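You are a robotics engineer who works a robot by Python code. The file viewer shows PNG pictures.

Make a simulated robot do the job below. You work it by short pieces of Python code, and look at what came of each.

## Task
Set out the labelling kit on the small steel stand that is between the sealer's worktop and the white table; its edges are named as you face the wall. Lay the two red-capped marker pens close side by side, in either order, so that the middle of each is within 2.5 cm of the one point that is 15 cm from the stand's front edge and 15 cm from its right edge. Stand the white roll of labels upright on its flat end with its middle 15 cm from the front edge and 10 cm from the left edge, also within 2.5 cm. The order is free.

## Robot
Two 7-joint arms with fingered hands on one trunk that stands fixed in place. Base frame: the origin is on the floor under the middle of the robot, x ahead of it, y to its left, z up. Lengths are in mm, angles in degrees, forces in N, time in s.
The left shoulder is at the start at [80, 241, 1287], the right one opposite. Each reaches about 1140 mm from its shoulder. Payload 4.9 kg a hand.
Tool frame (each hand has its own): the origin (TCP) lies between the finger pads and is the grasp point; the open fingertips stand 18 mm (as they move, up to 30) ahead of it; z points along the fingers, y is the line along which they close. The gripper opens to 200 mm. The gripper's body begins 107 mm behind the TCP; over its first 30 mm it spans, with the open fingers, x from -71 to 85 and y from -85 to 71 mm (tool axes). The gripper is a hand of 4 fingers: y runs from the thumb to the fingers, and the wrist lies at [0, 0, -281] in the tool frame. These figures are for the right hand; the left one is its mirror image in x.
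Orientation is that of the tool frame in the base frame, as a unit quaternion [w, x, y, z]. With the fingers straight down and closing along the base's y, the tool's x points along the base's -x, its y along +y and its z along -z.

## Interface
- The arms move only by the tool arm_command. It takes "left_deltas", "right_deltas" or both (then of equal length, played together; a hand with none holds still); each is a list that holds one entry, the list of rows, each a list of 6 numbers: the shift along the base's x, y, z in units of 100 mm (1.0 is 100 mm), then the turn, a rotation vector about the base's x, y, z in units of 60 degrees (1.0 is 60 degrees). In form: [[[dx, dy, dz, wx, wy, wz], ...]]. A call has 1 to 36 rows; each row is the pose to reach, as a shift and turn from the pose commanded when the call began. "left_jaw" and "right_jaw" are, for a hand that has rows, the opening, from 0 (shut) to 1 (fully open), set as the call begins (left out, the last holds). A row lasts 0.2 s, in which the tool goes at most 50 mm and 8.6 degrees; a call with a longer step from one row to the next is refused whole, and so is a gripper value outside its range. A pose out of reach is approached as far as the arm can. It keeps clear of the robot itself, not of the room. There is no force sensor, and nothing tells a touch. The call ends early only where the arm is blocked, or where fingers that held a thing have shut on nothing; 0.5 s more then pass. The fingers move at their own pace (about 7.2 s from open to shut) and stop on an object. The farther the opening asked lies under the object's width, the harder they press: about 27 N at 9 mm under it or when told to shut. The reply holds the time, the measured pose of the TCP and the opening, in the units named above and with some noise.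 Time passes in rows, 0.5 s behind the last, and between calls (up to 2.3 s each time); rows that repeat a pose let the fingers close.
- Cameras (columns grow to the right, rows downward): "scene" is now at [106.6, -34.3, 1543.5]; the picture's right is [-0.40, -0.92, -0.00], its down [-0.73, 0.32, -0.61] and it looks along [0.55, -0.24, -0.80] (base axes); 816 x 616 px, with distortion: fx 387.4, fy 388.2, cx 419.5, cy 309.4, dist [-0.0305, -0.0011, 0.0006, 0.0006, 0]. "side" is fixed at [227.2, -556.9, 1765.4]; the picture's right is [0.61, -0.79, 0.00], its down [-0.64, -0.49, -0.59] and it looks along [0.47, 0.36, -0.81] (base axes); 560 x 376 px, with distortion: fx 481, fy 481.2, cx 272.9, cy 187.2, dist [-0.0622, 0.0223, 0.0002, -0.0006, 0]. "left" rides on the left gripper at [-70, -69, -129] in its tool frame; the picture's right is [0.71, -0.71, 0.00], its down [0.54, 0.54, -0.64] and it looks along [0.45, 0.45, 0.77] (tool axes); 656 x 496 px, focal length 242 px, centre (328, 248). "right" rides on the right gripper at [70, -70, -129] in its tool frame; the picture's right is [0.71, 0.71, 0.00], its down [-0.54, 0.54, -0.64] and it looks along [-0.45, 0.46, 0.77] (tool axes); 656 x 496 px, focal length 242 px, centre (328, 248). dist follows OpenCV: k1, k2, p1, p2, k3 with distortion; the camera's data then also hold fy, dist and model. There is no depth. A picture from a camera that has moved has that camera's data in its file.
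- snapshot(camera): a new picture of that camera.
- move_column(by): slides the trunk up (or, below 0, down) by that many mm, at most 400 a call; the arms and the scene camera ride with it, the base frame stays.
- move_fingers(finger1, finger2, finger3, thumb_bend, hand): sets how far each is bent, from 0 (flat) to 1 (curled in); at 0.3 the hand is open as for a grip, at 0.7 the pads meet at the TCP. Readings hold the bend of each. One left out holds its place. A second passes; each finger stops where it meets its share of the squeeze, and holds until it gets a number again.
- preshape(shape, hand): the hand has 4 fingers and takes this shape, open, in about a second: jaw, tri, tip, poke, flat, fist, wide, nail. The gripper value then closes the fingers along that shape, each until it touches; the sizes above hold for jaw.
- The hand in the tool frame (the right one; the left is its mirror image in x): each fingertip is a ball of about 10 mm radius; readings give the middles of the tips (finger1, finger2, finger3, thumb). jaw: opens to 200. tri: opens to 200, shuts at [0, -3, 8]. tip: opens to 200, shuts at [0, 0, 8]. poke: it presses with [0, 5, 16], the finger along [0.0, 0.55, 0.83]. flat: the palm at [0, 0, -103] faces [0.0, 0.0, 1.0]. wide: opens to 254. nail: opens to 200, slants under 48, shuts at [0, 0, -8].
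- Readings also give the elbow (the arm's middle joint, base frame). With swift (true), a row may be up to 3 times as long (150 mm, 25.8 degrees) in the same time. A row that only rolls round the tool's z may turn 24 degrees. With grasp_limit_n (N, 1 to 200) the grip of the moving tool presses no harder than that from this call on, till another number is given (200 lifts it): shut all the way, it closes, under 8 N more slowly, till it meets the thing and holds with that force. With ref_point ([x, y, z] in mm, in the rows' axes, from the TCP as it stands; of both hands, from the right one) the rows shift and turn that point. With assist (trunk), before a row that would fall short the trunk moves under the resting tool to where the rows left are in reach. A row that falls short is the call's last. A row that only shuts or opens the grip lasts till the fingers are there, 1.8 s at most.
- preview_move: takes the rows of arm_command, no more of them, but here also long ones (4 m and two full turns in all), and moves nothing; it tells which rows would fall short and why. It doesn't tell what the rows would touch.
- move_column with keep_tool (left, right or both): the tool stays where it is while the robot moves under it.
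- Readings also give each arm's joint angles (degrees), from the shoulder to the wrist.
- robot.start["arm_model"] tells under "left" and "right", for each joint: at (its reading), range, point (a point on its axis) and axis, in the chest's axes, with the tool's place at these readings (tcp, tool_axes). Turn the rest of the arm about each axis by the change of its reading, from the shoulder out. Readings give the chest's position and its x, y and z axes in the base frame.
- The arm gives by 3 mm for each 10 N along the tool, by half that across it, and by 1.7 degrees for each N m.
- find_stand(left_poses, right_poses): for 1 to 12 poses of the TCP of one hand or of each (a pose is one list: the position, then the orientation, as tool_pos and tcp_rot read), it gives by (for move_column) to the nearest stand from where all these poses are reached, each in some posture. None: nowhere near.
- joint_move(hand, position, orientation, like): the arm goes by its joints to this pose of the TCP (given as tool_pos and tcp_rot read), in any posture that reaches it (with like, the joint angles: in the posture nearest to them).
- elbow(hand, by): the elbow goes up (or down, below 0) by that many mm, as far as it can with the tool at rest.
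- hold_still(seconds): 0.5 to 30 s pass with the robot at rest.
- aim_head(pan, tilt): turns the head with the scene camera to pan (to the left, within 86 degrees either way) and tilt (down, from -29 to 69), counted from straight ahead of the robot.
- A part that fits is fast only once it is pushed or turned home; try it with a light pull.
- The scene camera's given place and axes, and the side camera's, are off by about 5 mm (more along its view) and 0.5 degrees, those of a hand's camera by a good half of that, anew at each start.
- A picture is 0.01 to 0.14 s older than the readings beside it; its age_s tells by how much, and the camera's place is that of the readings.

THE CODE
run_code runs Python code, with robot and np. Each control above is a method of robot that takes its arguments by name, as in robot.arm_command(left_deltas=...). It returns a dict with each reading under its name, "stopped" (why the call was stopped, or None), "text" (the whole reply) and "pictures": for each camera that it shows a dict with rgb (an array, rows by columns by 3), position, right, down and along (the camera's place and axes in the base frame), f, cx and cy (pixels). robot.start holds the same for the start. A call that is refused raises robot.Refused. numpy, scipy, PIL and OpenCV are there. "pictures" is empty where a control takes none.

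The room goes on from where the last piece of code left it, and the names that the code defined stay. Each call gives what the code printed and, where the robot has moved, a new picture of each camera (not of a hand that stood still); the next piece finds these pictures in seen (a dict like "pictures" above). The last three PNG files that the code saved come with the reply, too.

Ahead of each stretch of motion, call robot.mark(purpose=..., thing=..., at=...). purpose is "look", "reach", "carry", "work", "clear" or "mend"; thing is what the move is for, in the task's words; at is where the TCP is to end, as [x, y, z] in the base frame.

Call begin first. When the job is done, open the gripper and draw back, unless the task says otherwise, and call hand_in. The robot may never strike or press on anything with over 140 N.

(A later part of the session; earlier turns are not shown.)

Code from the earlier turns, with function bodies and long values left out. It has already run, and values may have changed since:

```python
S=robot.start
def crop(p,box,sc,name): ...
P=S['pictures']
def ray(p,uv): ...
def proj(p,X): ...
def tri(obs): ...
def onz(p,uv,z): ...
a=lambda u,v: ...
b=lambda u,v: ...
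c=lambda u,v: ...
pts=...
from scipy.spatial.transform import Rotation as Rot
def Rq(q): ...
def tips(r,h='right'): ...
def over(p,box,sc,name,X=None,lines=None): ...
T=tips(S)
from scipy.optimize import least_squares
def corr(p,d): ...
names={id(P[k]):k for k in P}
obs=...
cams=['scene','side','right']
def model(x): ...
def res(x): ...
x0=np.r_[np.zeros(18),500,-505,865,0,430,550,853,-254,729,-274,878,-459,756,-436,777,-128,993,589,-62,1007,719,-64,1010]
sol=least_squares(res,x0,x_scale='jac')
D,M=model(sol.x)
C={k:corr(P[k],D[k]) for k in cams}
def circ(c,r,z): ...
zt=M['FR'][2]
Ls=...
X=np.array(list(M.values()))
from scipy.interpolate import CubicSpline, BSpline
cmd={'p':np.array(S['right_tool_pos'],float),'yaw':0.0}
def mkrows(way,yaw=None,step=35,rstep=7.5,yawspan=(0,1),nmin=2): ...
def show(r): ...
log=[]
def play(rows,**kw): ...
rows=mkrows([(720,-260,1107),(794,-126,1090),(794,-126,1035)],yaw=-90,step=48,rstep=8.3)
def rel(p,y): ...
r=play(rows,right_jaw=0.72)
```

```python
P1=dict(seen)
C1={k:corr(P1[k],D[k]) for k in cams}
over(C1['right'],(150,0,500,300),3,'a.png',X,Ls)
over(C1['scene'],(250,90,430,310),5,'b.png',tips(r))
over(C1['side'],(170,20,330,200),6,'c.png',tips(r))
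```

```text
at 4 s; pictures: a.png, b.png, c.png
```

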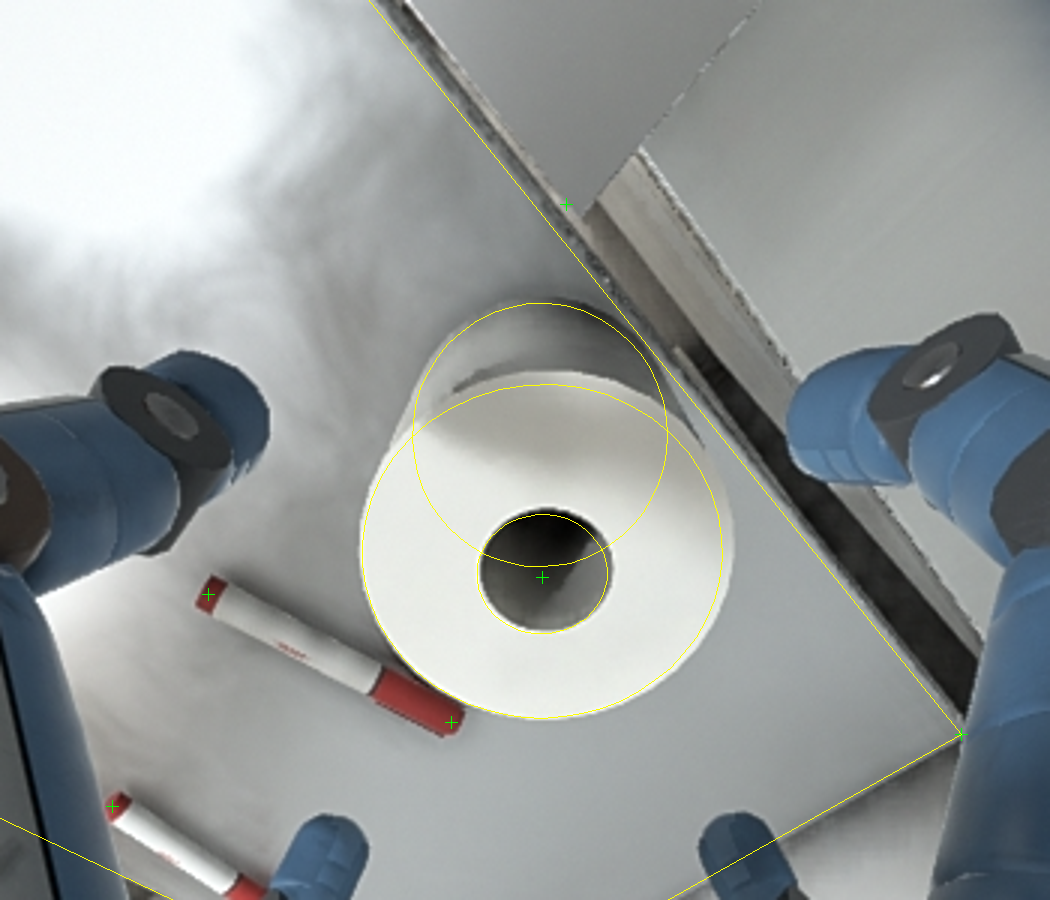

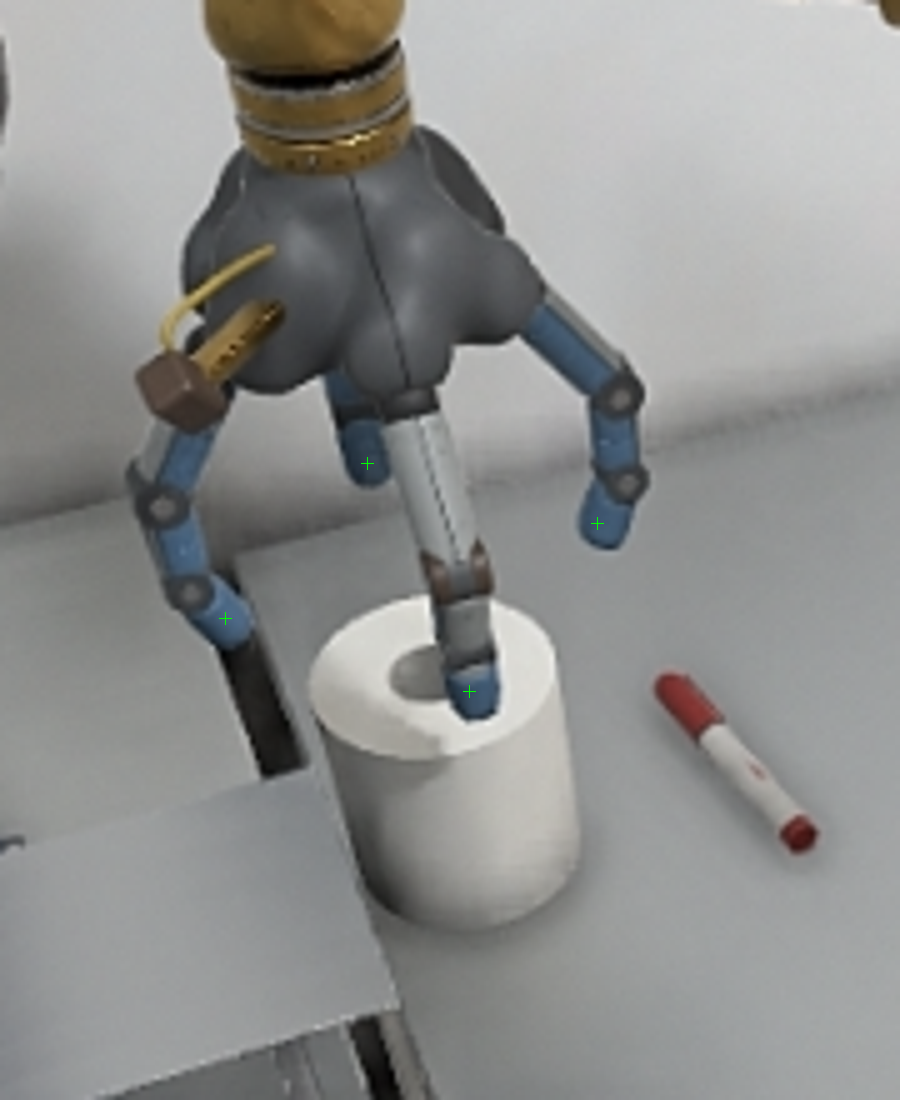

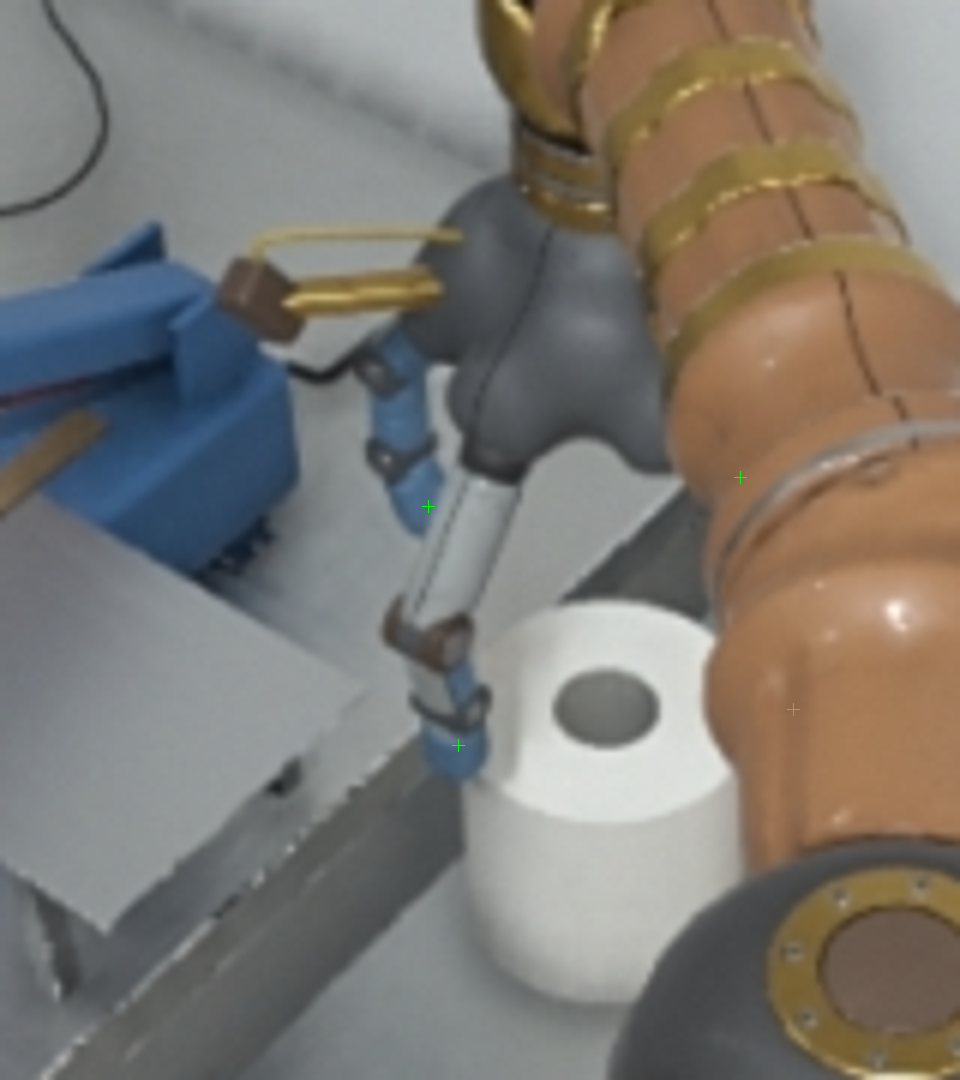

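```python
def onplane(p,uv,n,d):
    o,v=ray(p,uv);n=np.array(n,float);return o+v*(d-n@o)/(n@v)
tp=np.array(r['right_tool_pos'])
for uv in[(519,153),(150+930/3-.5,365/3-.5),(579,175),(150+840/3,415/3)]: print('f1',onplane(C1['right'],uv,[1,0,0],tp[0]-8)-tp, onplane(C1['right'],uv,[1,0,0],tp[0])-tp)
for uv in[(162,507),(190,593),(127,475),(620,397),(628,485)]: print('sc',onplane(C1['scene'],(250+uv[0]/5-.5,90+uv[1]/5-.5),[1,0,0],tp[0]-8)-tp)
h=lambda u,v:(150+u/3-.5,v/3-.5)
def fitc(Q):
    A=np.c_[2*Q[:,:2],np.ones(len(Q))];s=np.linalg.lstsq(A,(Q[:,:2]**2).sum(1),rcond=None)[0];return s[:2],np.sqrt(s[2]+s[:2]@s[:2])
print(fitc(np.array([onz(C1['right'],h(*q),971.3) for q in[(359,545),(734,540),(548,370),(545,720),(400,650),(690,655)]])))
print(fitc(np.array([onz(C1['right'],h(*q),971.3) for q in[(480,570),(613,570),(547,508),(547,631)]])))
print('shelf corner',tri([(C['scene'],pts['shelf2'][0][1]),(C['side'],pts['shelf2'][1][1]),(C1['right'],h(581,218))]))
print('shelf edge',onz(C1['right'],h(410,0),987))
```

```text
f1 [-8.  94.1 51.7] [ 0.  97.3 41.6]
f1 [-8.  93.5  8.8] [ 0.  96.6 -7. ]
f1 [-8.  96.3 71.9] [ 0.  99.8 64.5]
f1 [-8.  80.9  2.9] [  0.   82.3 -13.6]
sc [-8.  91.2 55.2]
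sc [-8.  91.2 14.4]
sc [-8.  99.8 71.9]
sc [ -8.  -94.1  54.8]
sc [ -8.  -93.7  13. ]
(array([ 795.7, -124.2]), np.float64(53.71164068896066))
(array([ 795.6, -124.3]), np.float64(19.377501707687912))
shelf corner (array([738.7, -60. , 986.5]), [0.7, 1.4, 1.1])
shelf edge [696.6 -60.3 987. ]
at 4 s; pictures: none, as the robot has not moved
```

```python
s=robot.snapshot(camera='right'); print(s.get('right_tool_pos'))
r=play(mkrows([(796.3,-123.5,1000),(796.3,-123.5,945)],step=25),right_jaw=0.64)
print(np.array(r['right_tool_pos'])-[795.7,-124.2,945])
if r['stopped'] is None and np.linalg.norm(np.array(r['right_tool_pos'])-[795.7,-124.2,945])<4:
    r=play([[0,0,0,0,0,0]],right_jaw=0.48)
```

```text
None
stopped None
clock 6.5
right_tool_pos [795.8, -123.9, 944.9]
right_tcp_rot [0.0, 0.707, 0.707, 0.0]
right_width 127.2
right_bend [0.45, 0.45, 0.45, 0.45]
right_fingertips [[72.7, 0.4, 7.2], [0.7, 73.2, 8.4], [-73.1, 0.3, 8.2], [0.0, -73.4, 6.9]]
right_joint angles [27.8, 87.8, -95.0, 77.9, 88.8, -84.4, 50.2]
right_elbow [494.2, -412.7, 1269.7]
chest position [8.5, -0.5, 1289.7]
cmd {'p': array([ 796.3, -123.5,  945. ]), 'yaw': -90.0}
[ 0.1  0.3 -0.1]
stopped None
clock 8.3
right_tool_pos [795.5, -123.0, 944.5]
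right_tcp_rot [0.0, 0.706, 0.708, 0.0]
right_width 104.2
right_bend [0.5, 0.49, 0.49, 0.49]
right_fingertips [[60.0, 0.3, 7.0], [0.9, 62.7, 7.4], [-63.3, 0.0, 7.7], [-0.6, -59.4, 7.3]]
right_joint angles [27.8, 87.8, -95.0, 78.0, 88.7, -84.4, 50.3]
right_elbow [494.2, -412.7, 1269.7]
chest position [9.0, -0.6, 1289.7]
cmd {'p': array([ 796.3, -123.5,  945. ]), 'yaw': -90.0}
at 8 s; pictures: scene, right, side
```

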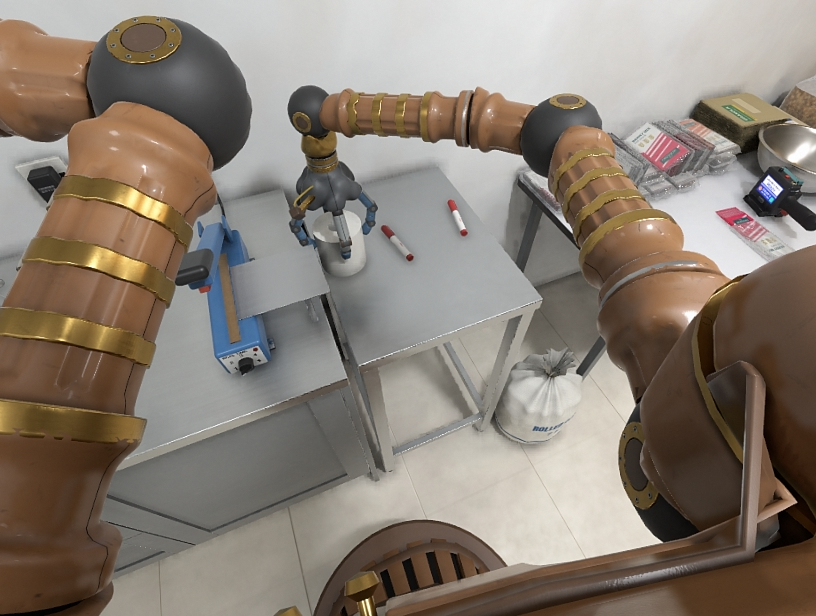

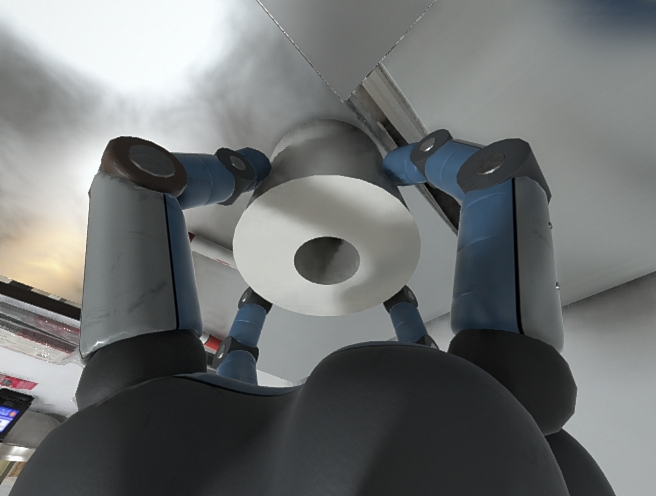

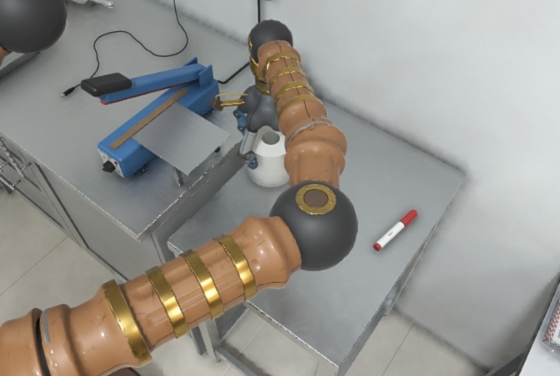

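```python
roll_t=np.array([652.4,-170.8]); pen_t=np.array([652.7,-357.7])
end=np.array([652.6,-168.7,945.0])
rows=mkrows([(796.3,-125,975),(765,-170,978),(end[0],end[1],978),end],yaw=-128,step=18,rstep=5,yawspan=(0.12,0.8))
mn=1e9
for q in rows:
    p=cmd['p']+np.array(q[:3])*100; y=cmd['yaw']+q[5]*60
    for k in range(4):
        for rr in(60,75,92):
            f=p[:2]+rr*np.array([np.cos(np.radians(y+90*k)),np.sin(np.radians(y+90*k))])
            mn=min(mn,np.hypot(max(0,f[0]-739,601-f[0]),max(0,-60-f[1]))-15)
print(len(rows),'least clearance',mn)
if mn>10:
    robot.mark(purpose='carry',thing='white roll of labels',at=end.tolist())
    r=play(rows)
```

```text
15 least clearance 16.729853950644543
stopped None
clock 12.4
right_tool_pos [651.9, -169.1, 944.4]
right_tcp_rot [-0.001, 0.898, 0.439, 0.0]
right_width 104.3
right_bend [0.5, 0.49, 0.49, 0.49]
right_fingertips [[60.0, 0.3, 7.0], [-0.2, 62.1, 7.9], [-63.3, 0.0, 7.7], [-0.6, -59.4, 7.3]]
right_joint angles [43.9, 89.0, -96.6, 108.2, 86.7, -83.8, 102.4]
right_elbow [431.2, -519.1, 1272.8]
chest position [6.6, -1.5, 1286.6]
cmd {'p': array([ 652.6, -168.7,  945. ]), 'yaw': -128.0}
at 12 s; pictures: scene, right, side
```

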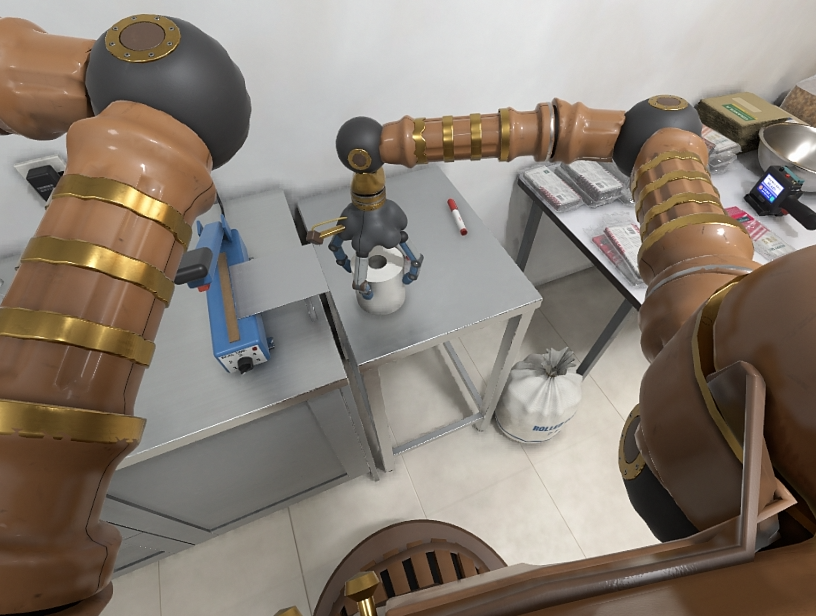

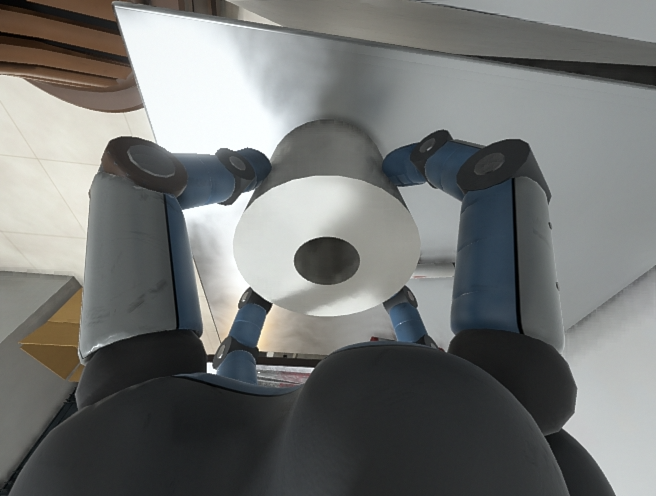

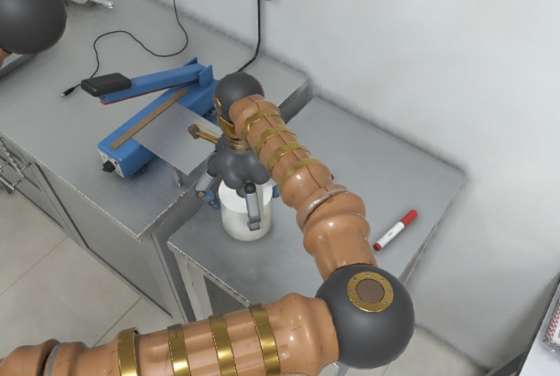

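```python
P2=dict(seen);C2={k:corr(P2[k],D[k]) for k in cams}
for uv in[(114,4),(300,29),(500,62),(640,85),(132,65),(150,122),(200,290)]: print(uv,onz(C2['right'],uv,zt))
print('roll',onz(C2['right'],(327,261.5),971.3))
L2=[Ls[0],circ(roll_t,53.7,zt),circ(roll_t,53.7,971.3)]
over(C2['right'],(0,0,656,380),2,'a.png',None,L2)
crop(P1['right'],(170,170,320,320),7,'b.png')
```

```text
(114, 4) [503.6 -68.1 859.1]
(300, 29) [620.1 -65.5 859.1]
(500, 62) [760.7 -65.6 859.1]
(640, 85) [871.4 -65.7 859.1]
(132, 65) [502.8 -99.  859.1]
(150, 122) [ 502.7 -135.9  859.1]
(200, 290) [ 498.3 -344.4  859.1]
roll [ 650.5 -167.   971.3]
at 12 s; pictures: a.png, b.png
```

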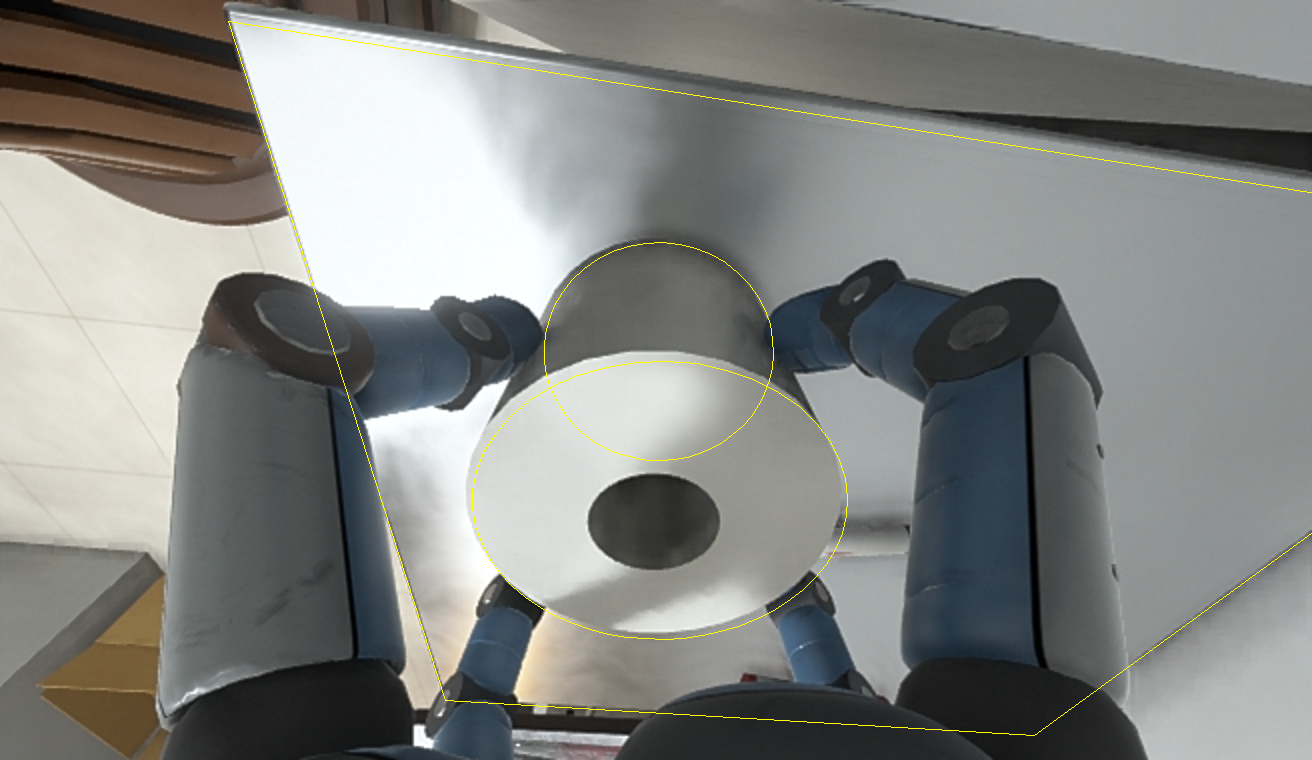

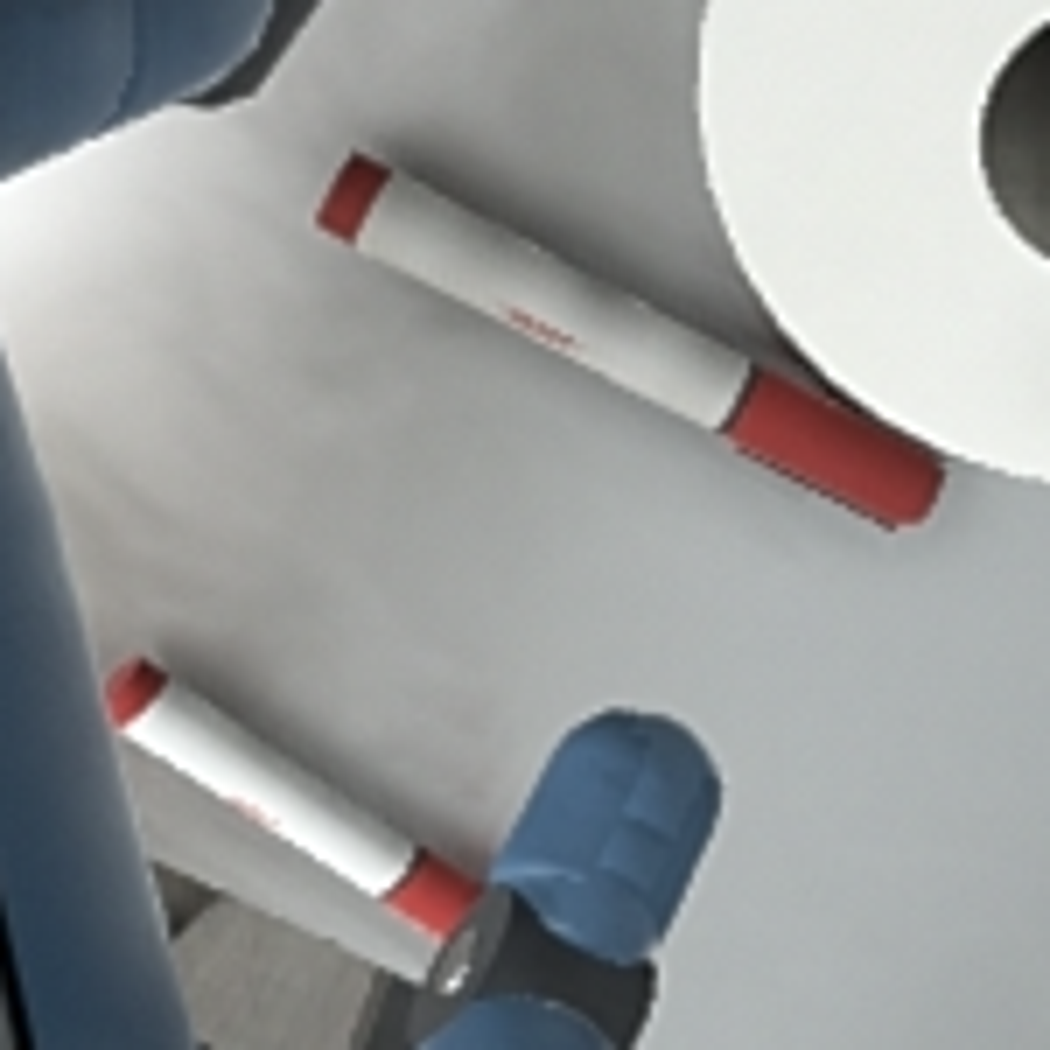

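```python
robot.mark(purpose='clear',thing='white roll of labels',at=[652.6,-168.7,1010])
r=play([[0,0,0,0,0,0]],right_jaw=0.62)
rollc=np.array([651.3,-168.5])
FP=[(80,-8),(97,14),(97,53),(75,80)]
def clearance(rows):
    m1=m2=1e9
    R=np.array([[0]*6]+rows); 
    for t in np.linspace(0,len(rows),6*len(rows)):
        q=np.array([np.interp(t,np.arange(len(R)),R[:,i]) for i in range(6)])
        p=cmd['p']+q[:3]*100; y=cmd['yaw']+q[5]*60
        Pn=[(rr,zz,y+90*k) for k in range(4) for rr,zz in FP]+[(99,129,y+225)]
        for rr,zz,an in Pn:
            f=p+[rr*np.cos(np.radians(an)),rr*np.sin(np.radians(an)),zz]
            m1=min(m1,np.hypot(max(0,np.linalg.norm(f[:2]-rollc)-54),max(0,f[2]-972))-13)
            m2=min(m2,np.linalg.norm([max(0,f[0]-739,601-f[0]),max(0,-60-f[1]),max(0,f[2]-988)])-13)
    return round(m1,1),round(m2,1)
rows=mkrows([(652.6,-168.7,1000),(655,-170,1035),(797,-264,1035),(797,-264,990),(797,-264,925)],yaw=-80.3,step=35,rstep=7.5,yawspan=(0.25,0.8))
print(len(rows),clearance(rows))
if min(clearance(rows))>9:
    robot.mark(purpose='reach',thing='first red-capped marker pen',at=[797,-264,879])
    r=play(rows,right_jaw=0.79)
```

```text
stopped None
clock 13.6
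right_tool_pos [649.5, -168.7, 944.9]
right_tcp_rot [-0.001, 0.898, 0.439, 0.001]
right_width 123.1
right_bend [0.45, 0.45, 0.45, 0.45]
right_fingertips [[72.0, 0.1, 8.4], [-0.3, 71.9, 7.9], [-71.7, -0.2, 8.9], [-0.2, -71.7, 6.8]]
right_joint angles [43.9, 89.0, -96.5, 108.3, 86.7, -83.9, 102.5]
right_elbow [431.2, -519.1, 1272.8]
chest position [6.4, -1.1, 1285.8]
cmd {'p': array([ 652.6, -168.7,  945. ]), 'yaw': -128.0}
16 (np.float64(11.7), np.float64(19.3))
stopped None
clock 17.3
right_tool_pos [797.1, -264.3, 926.1]
right_tcp_rot [-0.002, 0.645, 0.764, 0.0]
right_width 156.3
right_bend [0.39, 0.39, 0.39, 0.39]
right_fingertips [[88.4, 0.0, 8.4], [-0.1, 87.5, 8.0], [-88.5, 0.0, 7.4], [-0.2, -88.4, 7.9]]
right_joint angles [39.8, 86.3, -94.8, 79.4, 87.0, -84.4, 30.1]
right_elbow [446.2, -495.3, 1253.5]
chest position [6.6, -1.6, 1285.7]
cmd {'p': array([ 797., -264.,  925.]), 'yaw': -80.3}
at 17 s; pictures: scene, right, side
```

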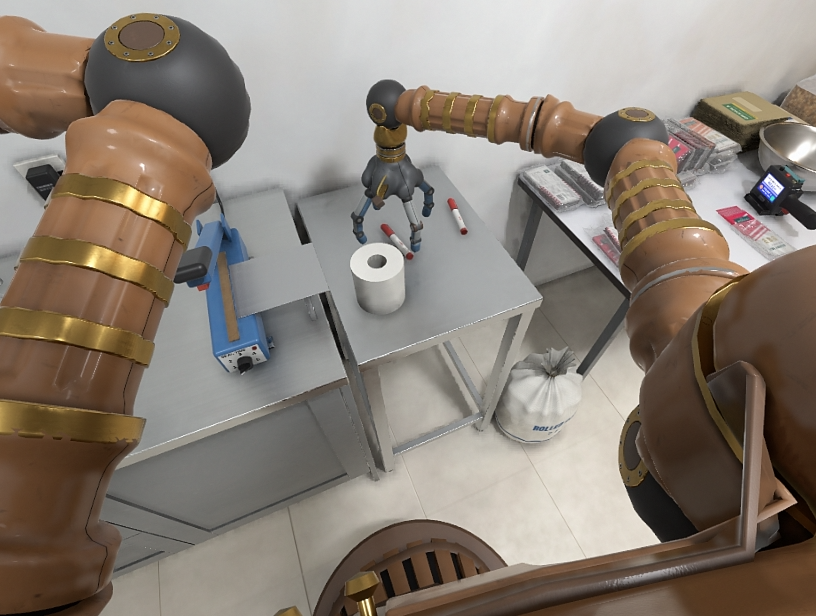

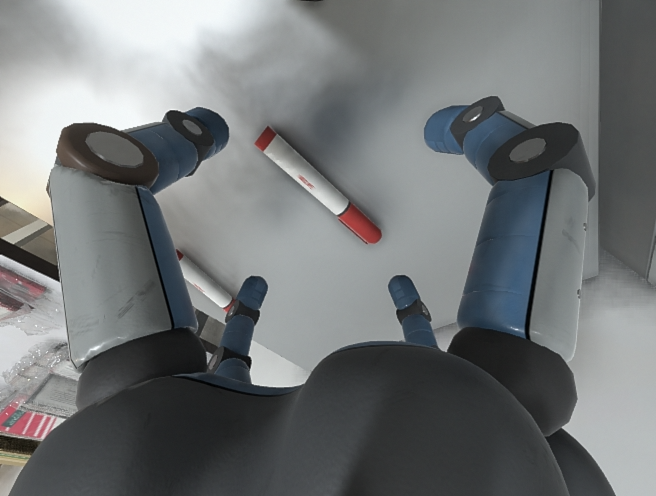

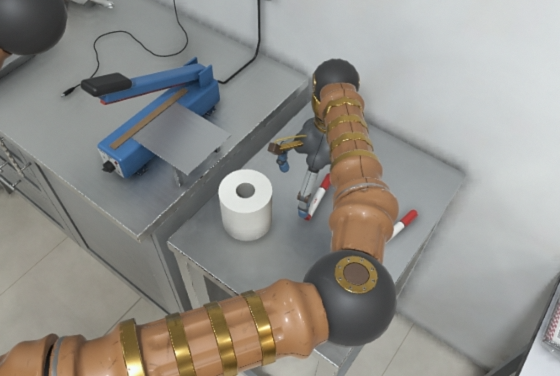

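```python
P3=dict(seen);C3={k:corr(P3[k],D[k]) for k in cams}
def avgsnap(cam='right',n=6):
    L=[robot.snapshot(camera=cam)['pictures'][cam] for i in range(n)]
    q=dict(L[0])
    for k in['position','right','down','along']: q[k]=np.mean([l[k] for l in L],0)
    q['rgb']=np.mean([l['rgb'] for l in L],0)
    print(np.array([l['position'] for l in L]))
    return q
H3=avgsnap(); print(P3['right']['position'])
over(corr(H3,D['right']),(240,110,400,260),7,'a.png',X)
over(corr(H3,D['right']),(150,80,510,330),4,'b.png',tips(r))
```

```text
[[ 717.  -206.5 1055.1]
 [ 717.  -206.5 1055.1]
 [ 717.  -206.5 1055.1]
 [ 717.  -206.5 1055.1]
 [ 717.  -206.5 1055.1]
 [ 717.  -206.5 1055.1]]
[ 717.  -206.5 1055.1]
at 17 s; pictures: a.png, b.png
```

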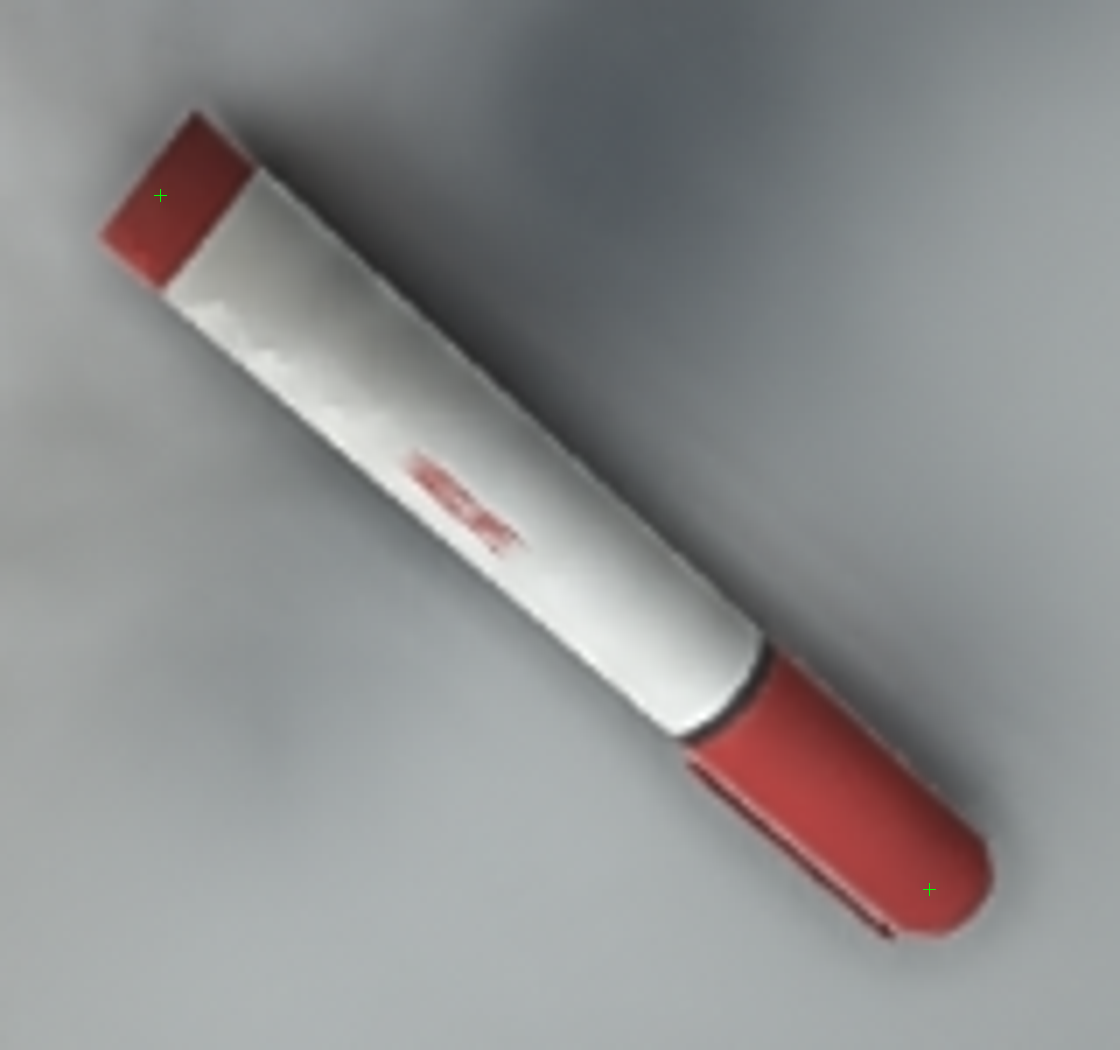

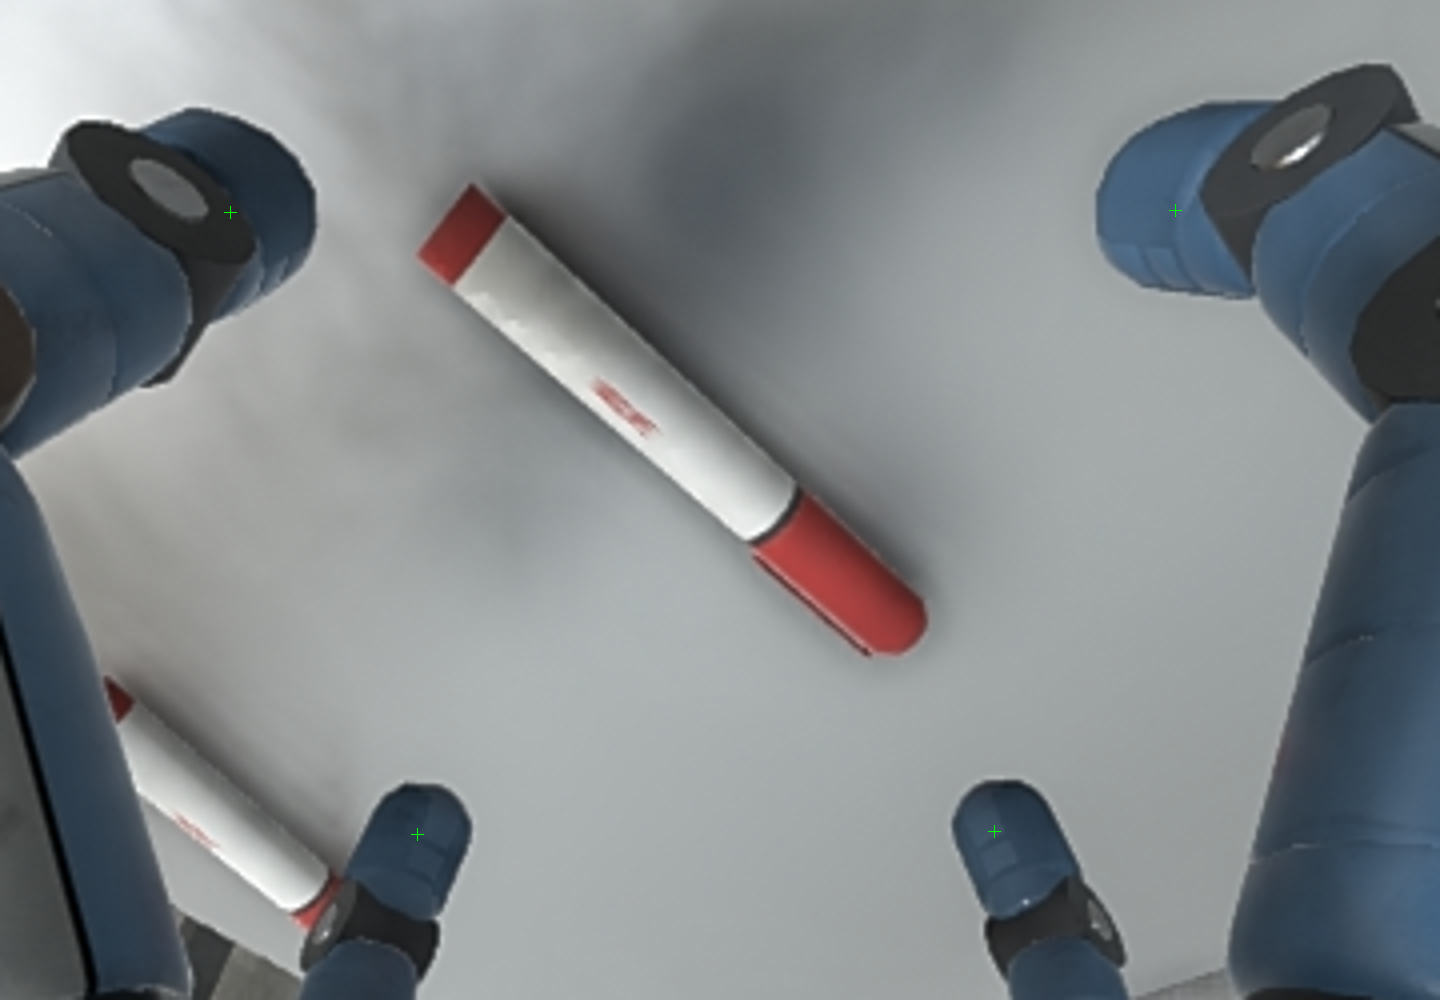

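```python
h1=lambda u,v:(170+u/7-.5,170+v/7-.5); h3=lambda u,v:(240+u/7-.5,110+v/7-.5)
print('end',tri([(C1['right'],h1(337,186)),(C3['right'],h3(148,172)),(C['right'],c(728,673)[1])]))
print('junction',tri([(C1['right'],h1(740,400)),(C3['right'],h3(727,691)),(C['right'],c(634,750)[1])]))
obs2=[('right',P1['right'],'p1end',h1(337,186),0.8),('right',P3['right'],'p1end',h3(148,172),1.2),('right',P1['right'],'rolltop',h(546.5,572),1.3),('right',P1['right'],'shelf2',h(581,218),1.5),('right',P1['right'],'p2end',h1(126,680),1.0),('right',P2['right'],'FL',(114,6),3)]
T3=tips(r);h3b=lambda u,v:(150+u/4-.5,80+v/4-.5)
obs2+=[('right',P3['right'],T3[1],h3b(1001,827),1.5),('right',P3['right'],T3[2],h3b(423,831),1.5)]
obs=obs+obs2
sol=least_squares(res,sol.x,x_scale='jac');D,M=model(sol.x);print(sol.cost,sol.fun[-34:])
for k in D: print(k,[round(float(v),2) for v in D[k]])
for k in M: print(k,M[k])
print(np.sqrt(np.diag(np.linalg.inv(sol.jac.T@sol.jac)))[18:])
zt=M['FR'][2]
Hc=corr(P3['right'],D['right'])
for z in(zt+9.5,):
    Q=[onz(Hc,h3(*q),z) for q in[(197,108),(99,237),(772,640),(683,742),(975,915),(148,172),(727,691)]]
    print(np.array(Q)); print('dia',np.linalg.norm(Q[0]-Q[1]),np.linalg.norm(Q[2]-Q[3]),'len',np.linalg.norm(Q[4]-Q[5]),'mid',(Q[4]+Q[5])/2)
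    for i in(4,6): d=Q[i]-Q[5];print(np.degrees(np.arctan2(d[1],d[0])))
```

```text
end (array([ 730.6, -275.5,  868. ]), [0.8, 0.6, 1.4])
junction (array([ 817.1, -260.5,  868.4]), [1.2, 0.9, 1.9])
11.402652360213517 [ 0.4  0.4  0.5  0.3 -0.1  0.4  0.  -0.7 -0.5  1.   0.1  0.4 -0.9  0.3
 -0.9  0.1 -0.1 -0.1 -0.1 -0.7 -0.3 -1.2  0.8  0.2  0.  -0.5  1.   0.3
 -0.   0.9  0.1 -0.2  0.3  0.1]
scene [-0.5, -0.38, -0.82, -0.29, -0.14, -0.48]
side [3.24, 0.89, 0.16, -0.21, 0.4, 0.1]
right [-0.02, 1.97, 0.54, -0.04, 0.06, 0.01]
FR [ 503.1 -507.5  859.1]
FL [502.5 -70.6 859.1]
BR [1065.5 -506.7  859.1]
BL [1064.8  -69.8  859.1]
p1cap [ 858.7 -253.7  868.6]
p1end [ 730.8 -275.6  868.6]
p2cap [ 887.1 -460.6  868.6]
p2end [ 761.2 -437.2  868.6]
rolltop [ 796.5 -125.7  969.9]
shelf [602.3 -59.9 985.4]
shelf2 [739.6 -60.7 985.7]
[1.2 1.1 1.3 0.  1.6 3.8 1.6 1.4 0.9 0.9 1.6 1.2 1.1 1.1 1.6 1.2 2.5 2.4
 1.7 3.3 1.2 1.1 2.5]
[[ 728.9 -267.3  868.6]
 [ 732.  -284.7  868.6]
 [ 813.9 -251.7  868.6]
 [ 819.9 -269.1  868.6]
 [ 867.3 -251.4  868.6]
 [ 730.4 -275.8  868.6]
 [ 816.8 -260.3  868.6]]
dia 17.610307361635403 18.306283607376056 len 139.053161791331 mid [ 798.9 -263.6  868.6]
10.092061891672662
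10.169246348392898
at 17 s; pictures: none, as the robot has not moved
```

```python
r=play(mkrows([(799,-263.4,900),(799,-263.4,878.7)],yaw=-79.9,step=16))
if r['stopped'] is None:
    r=play([[0,0,0,0,0,0]],right_jaw=0.65,grasp_limit_n=9)
```

```text
stopped None
clock 18.5
right_tool_pos [798.7, -262.5, 878.7]
right_tcp_rot [-0.002, 0.645, 0.764, 0.0]
right_width 156.3
right_bend [0.39, 0.39, 0.39, 0.39]
right_fingertips [[88.4, 0.0, 8.4], [-0.1, 87.5, 8.0], [-88.5, 0.0, 7.4], [-0.2, -88.4, 7.9]]
right_joint angles [38.9, 83.1, -97.2, 77.3, 84.7, -81.4, 29.5]
right_elbow [452.6, -488.8, 1229.6]
chest position [6.4, -2.0, 1286.9]
cmd {'p': array([ 799. , -263.4,  878.7]), 'yaw': -79.9}
stopped None
clock 20.1
right_tool_pos [798.7, -262.3, 878.9]
right_tcp_rot [0.0, 0.645, 0.764, 0.0]
right_width 129.2
right_bend [0.44, 0.44, 0.44, 0.44]
right_fingertips [[74.4, 0.2, 7.8], [0.2, 75.0, 8.5], [-74.4, 0.4, 7.2], [-0.6, -75.4, 7.2]]
right_joint angles [38.9, 83.2, -97.2, 77.4, 84.7, -81.4, 29.6]
right_elbow [452.6, -488.8, 1229.6]
chest position [6.4, -1.9, 1286.9]
cmd {'p': array([ 799. , -263.4,  878.7]), 'yaw': -79.9}
at 20 s; pictures: scene, right, side
```

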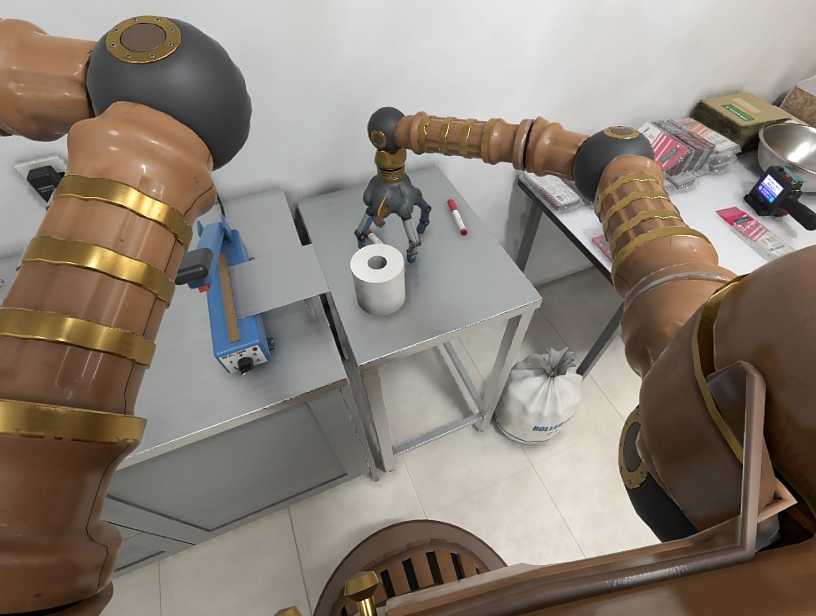

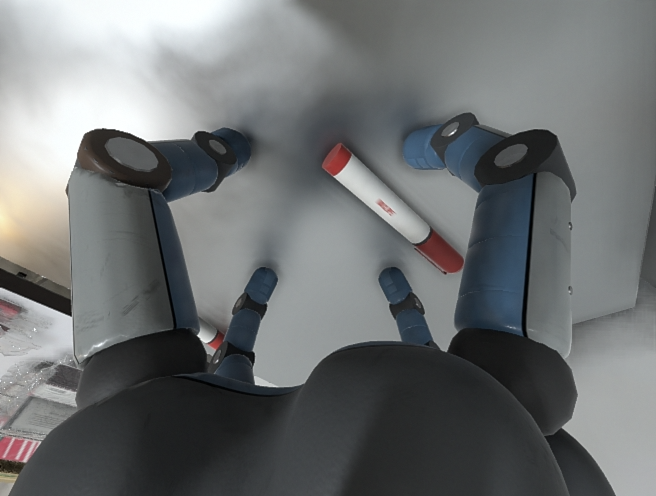

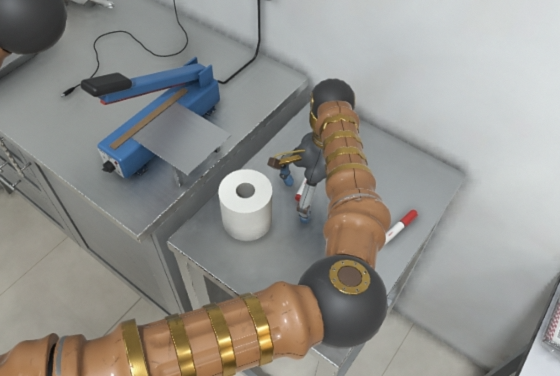

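```python
P4=dict(seen)
print(log[-2]['pictures'].keys(), log[-1]['text'][:400])
for i,nm in((-2,'a.png'),(-1,'b.png')):
    if 'right' in log[i]['pictures']: over(corr(log[i]['pictures']['right'],D['right']),(180,90,500,320),4,nm,tips(log[i]))
s=robot.snapshot(camera='right');H4=s['pictures']['right']
over(corr(H4,D['right']),(180,90,500,320),4,'c.png',tips(r))
```

```text
dict_keys([]) clock: 20.1
left_tool_pos: [553.6, 425.8, 1166.0]
left_tcp_rot: [-0.001, 0.0, 1.0, 0.0]
left_width: 199.9
left_shape: jaw
left_bend: [0.3, 0.3, 0.3, 0.3]
left_fingertips: [[-109.6, 0.1, 8.2], [-0.2, 110.3, 8.0], [109.5, 0.2, 7.8], [-0.2, -109.6, 8.1]]
left_joint angles: [-35.5, 105.1, 78.6, 115.9, -108.4, -93.2, 7.6]
left_elbow: [451.6, 25.5, 1414.5]
right_tool_pos: [798.7, -262.3, 878.9]
right_tc
at 20 s; pictures: c.png
```

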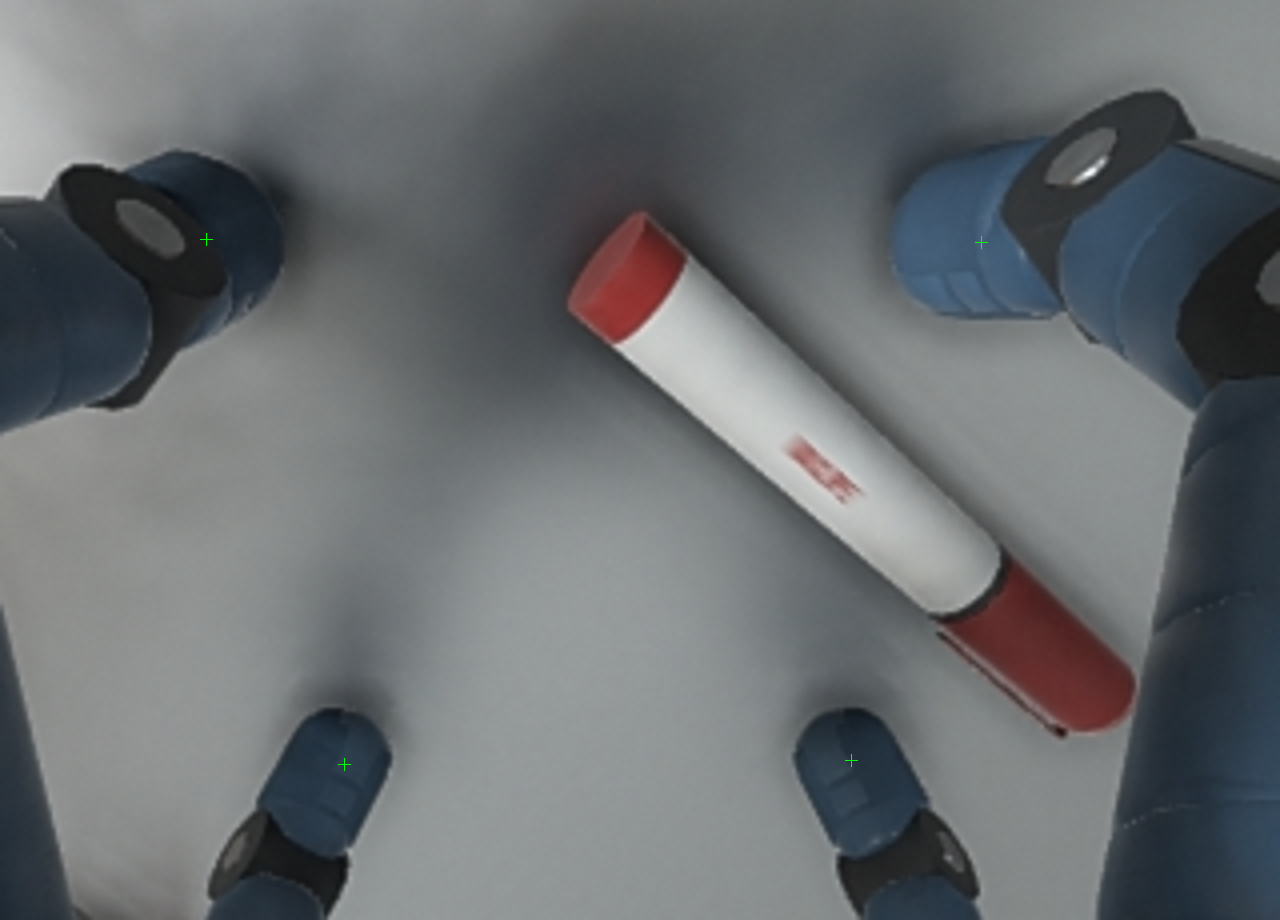

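```python
Hc=corr(H4,D['right']);h4=lambda u,v:(180+u/4-.5,90+v/4-.5)
Q4=[onz(Hc,h4(*q),zt+9.2) for q in[(643,212),(568,306),(1007,550),(937,617),(1120,716),(605,259),(972,584)]]
print(np.array(Q4)); d=Q4[4]-Q4[5];print('dia',np.linalg.norm(Q4[0]-Q4[1]),'len',np.linalg.norm(d),'mid',(Q4[4]+Q4[5])/2,np.degrees(np.arctan2(d[1],d[0])))
print('moved',(Q4[4]+Q4[5])/2-[798.9,-263.6,868.3])
print('print',onz(Hc,h4(823,470),zt+18.2),onz(corr(P3['right'],D['right']),h3(463,503),zt+18.2))
crop(P4['scene'],(330,160,480,320),6,'a.png')
```

```text
[[ 756.9 -225.2  868.3]
 [ 761.6 -241.4  868.3]
 [ 841.2 -204.2  868.3]
 [ 848.5 -220.1  868.3]
 [ 894.5 -199.9  868.3]
 [ 759.1 -233.1  868.3]
 [ 844.9 -212.   868.3]]
dia 16.897727431315936 len 139.34649302892277 mid [ 826.8 -216.5  868.3] 13.77862892056591
moved [27.9 47.1 -0. ]
print [ 802.3 -222.2  877.3] [ 774.9 -268.8  877.3]
at 20 s; pictures: a.png
```

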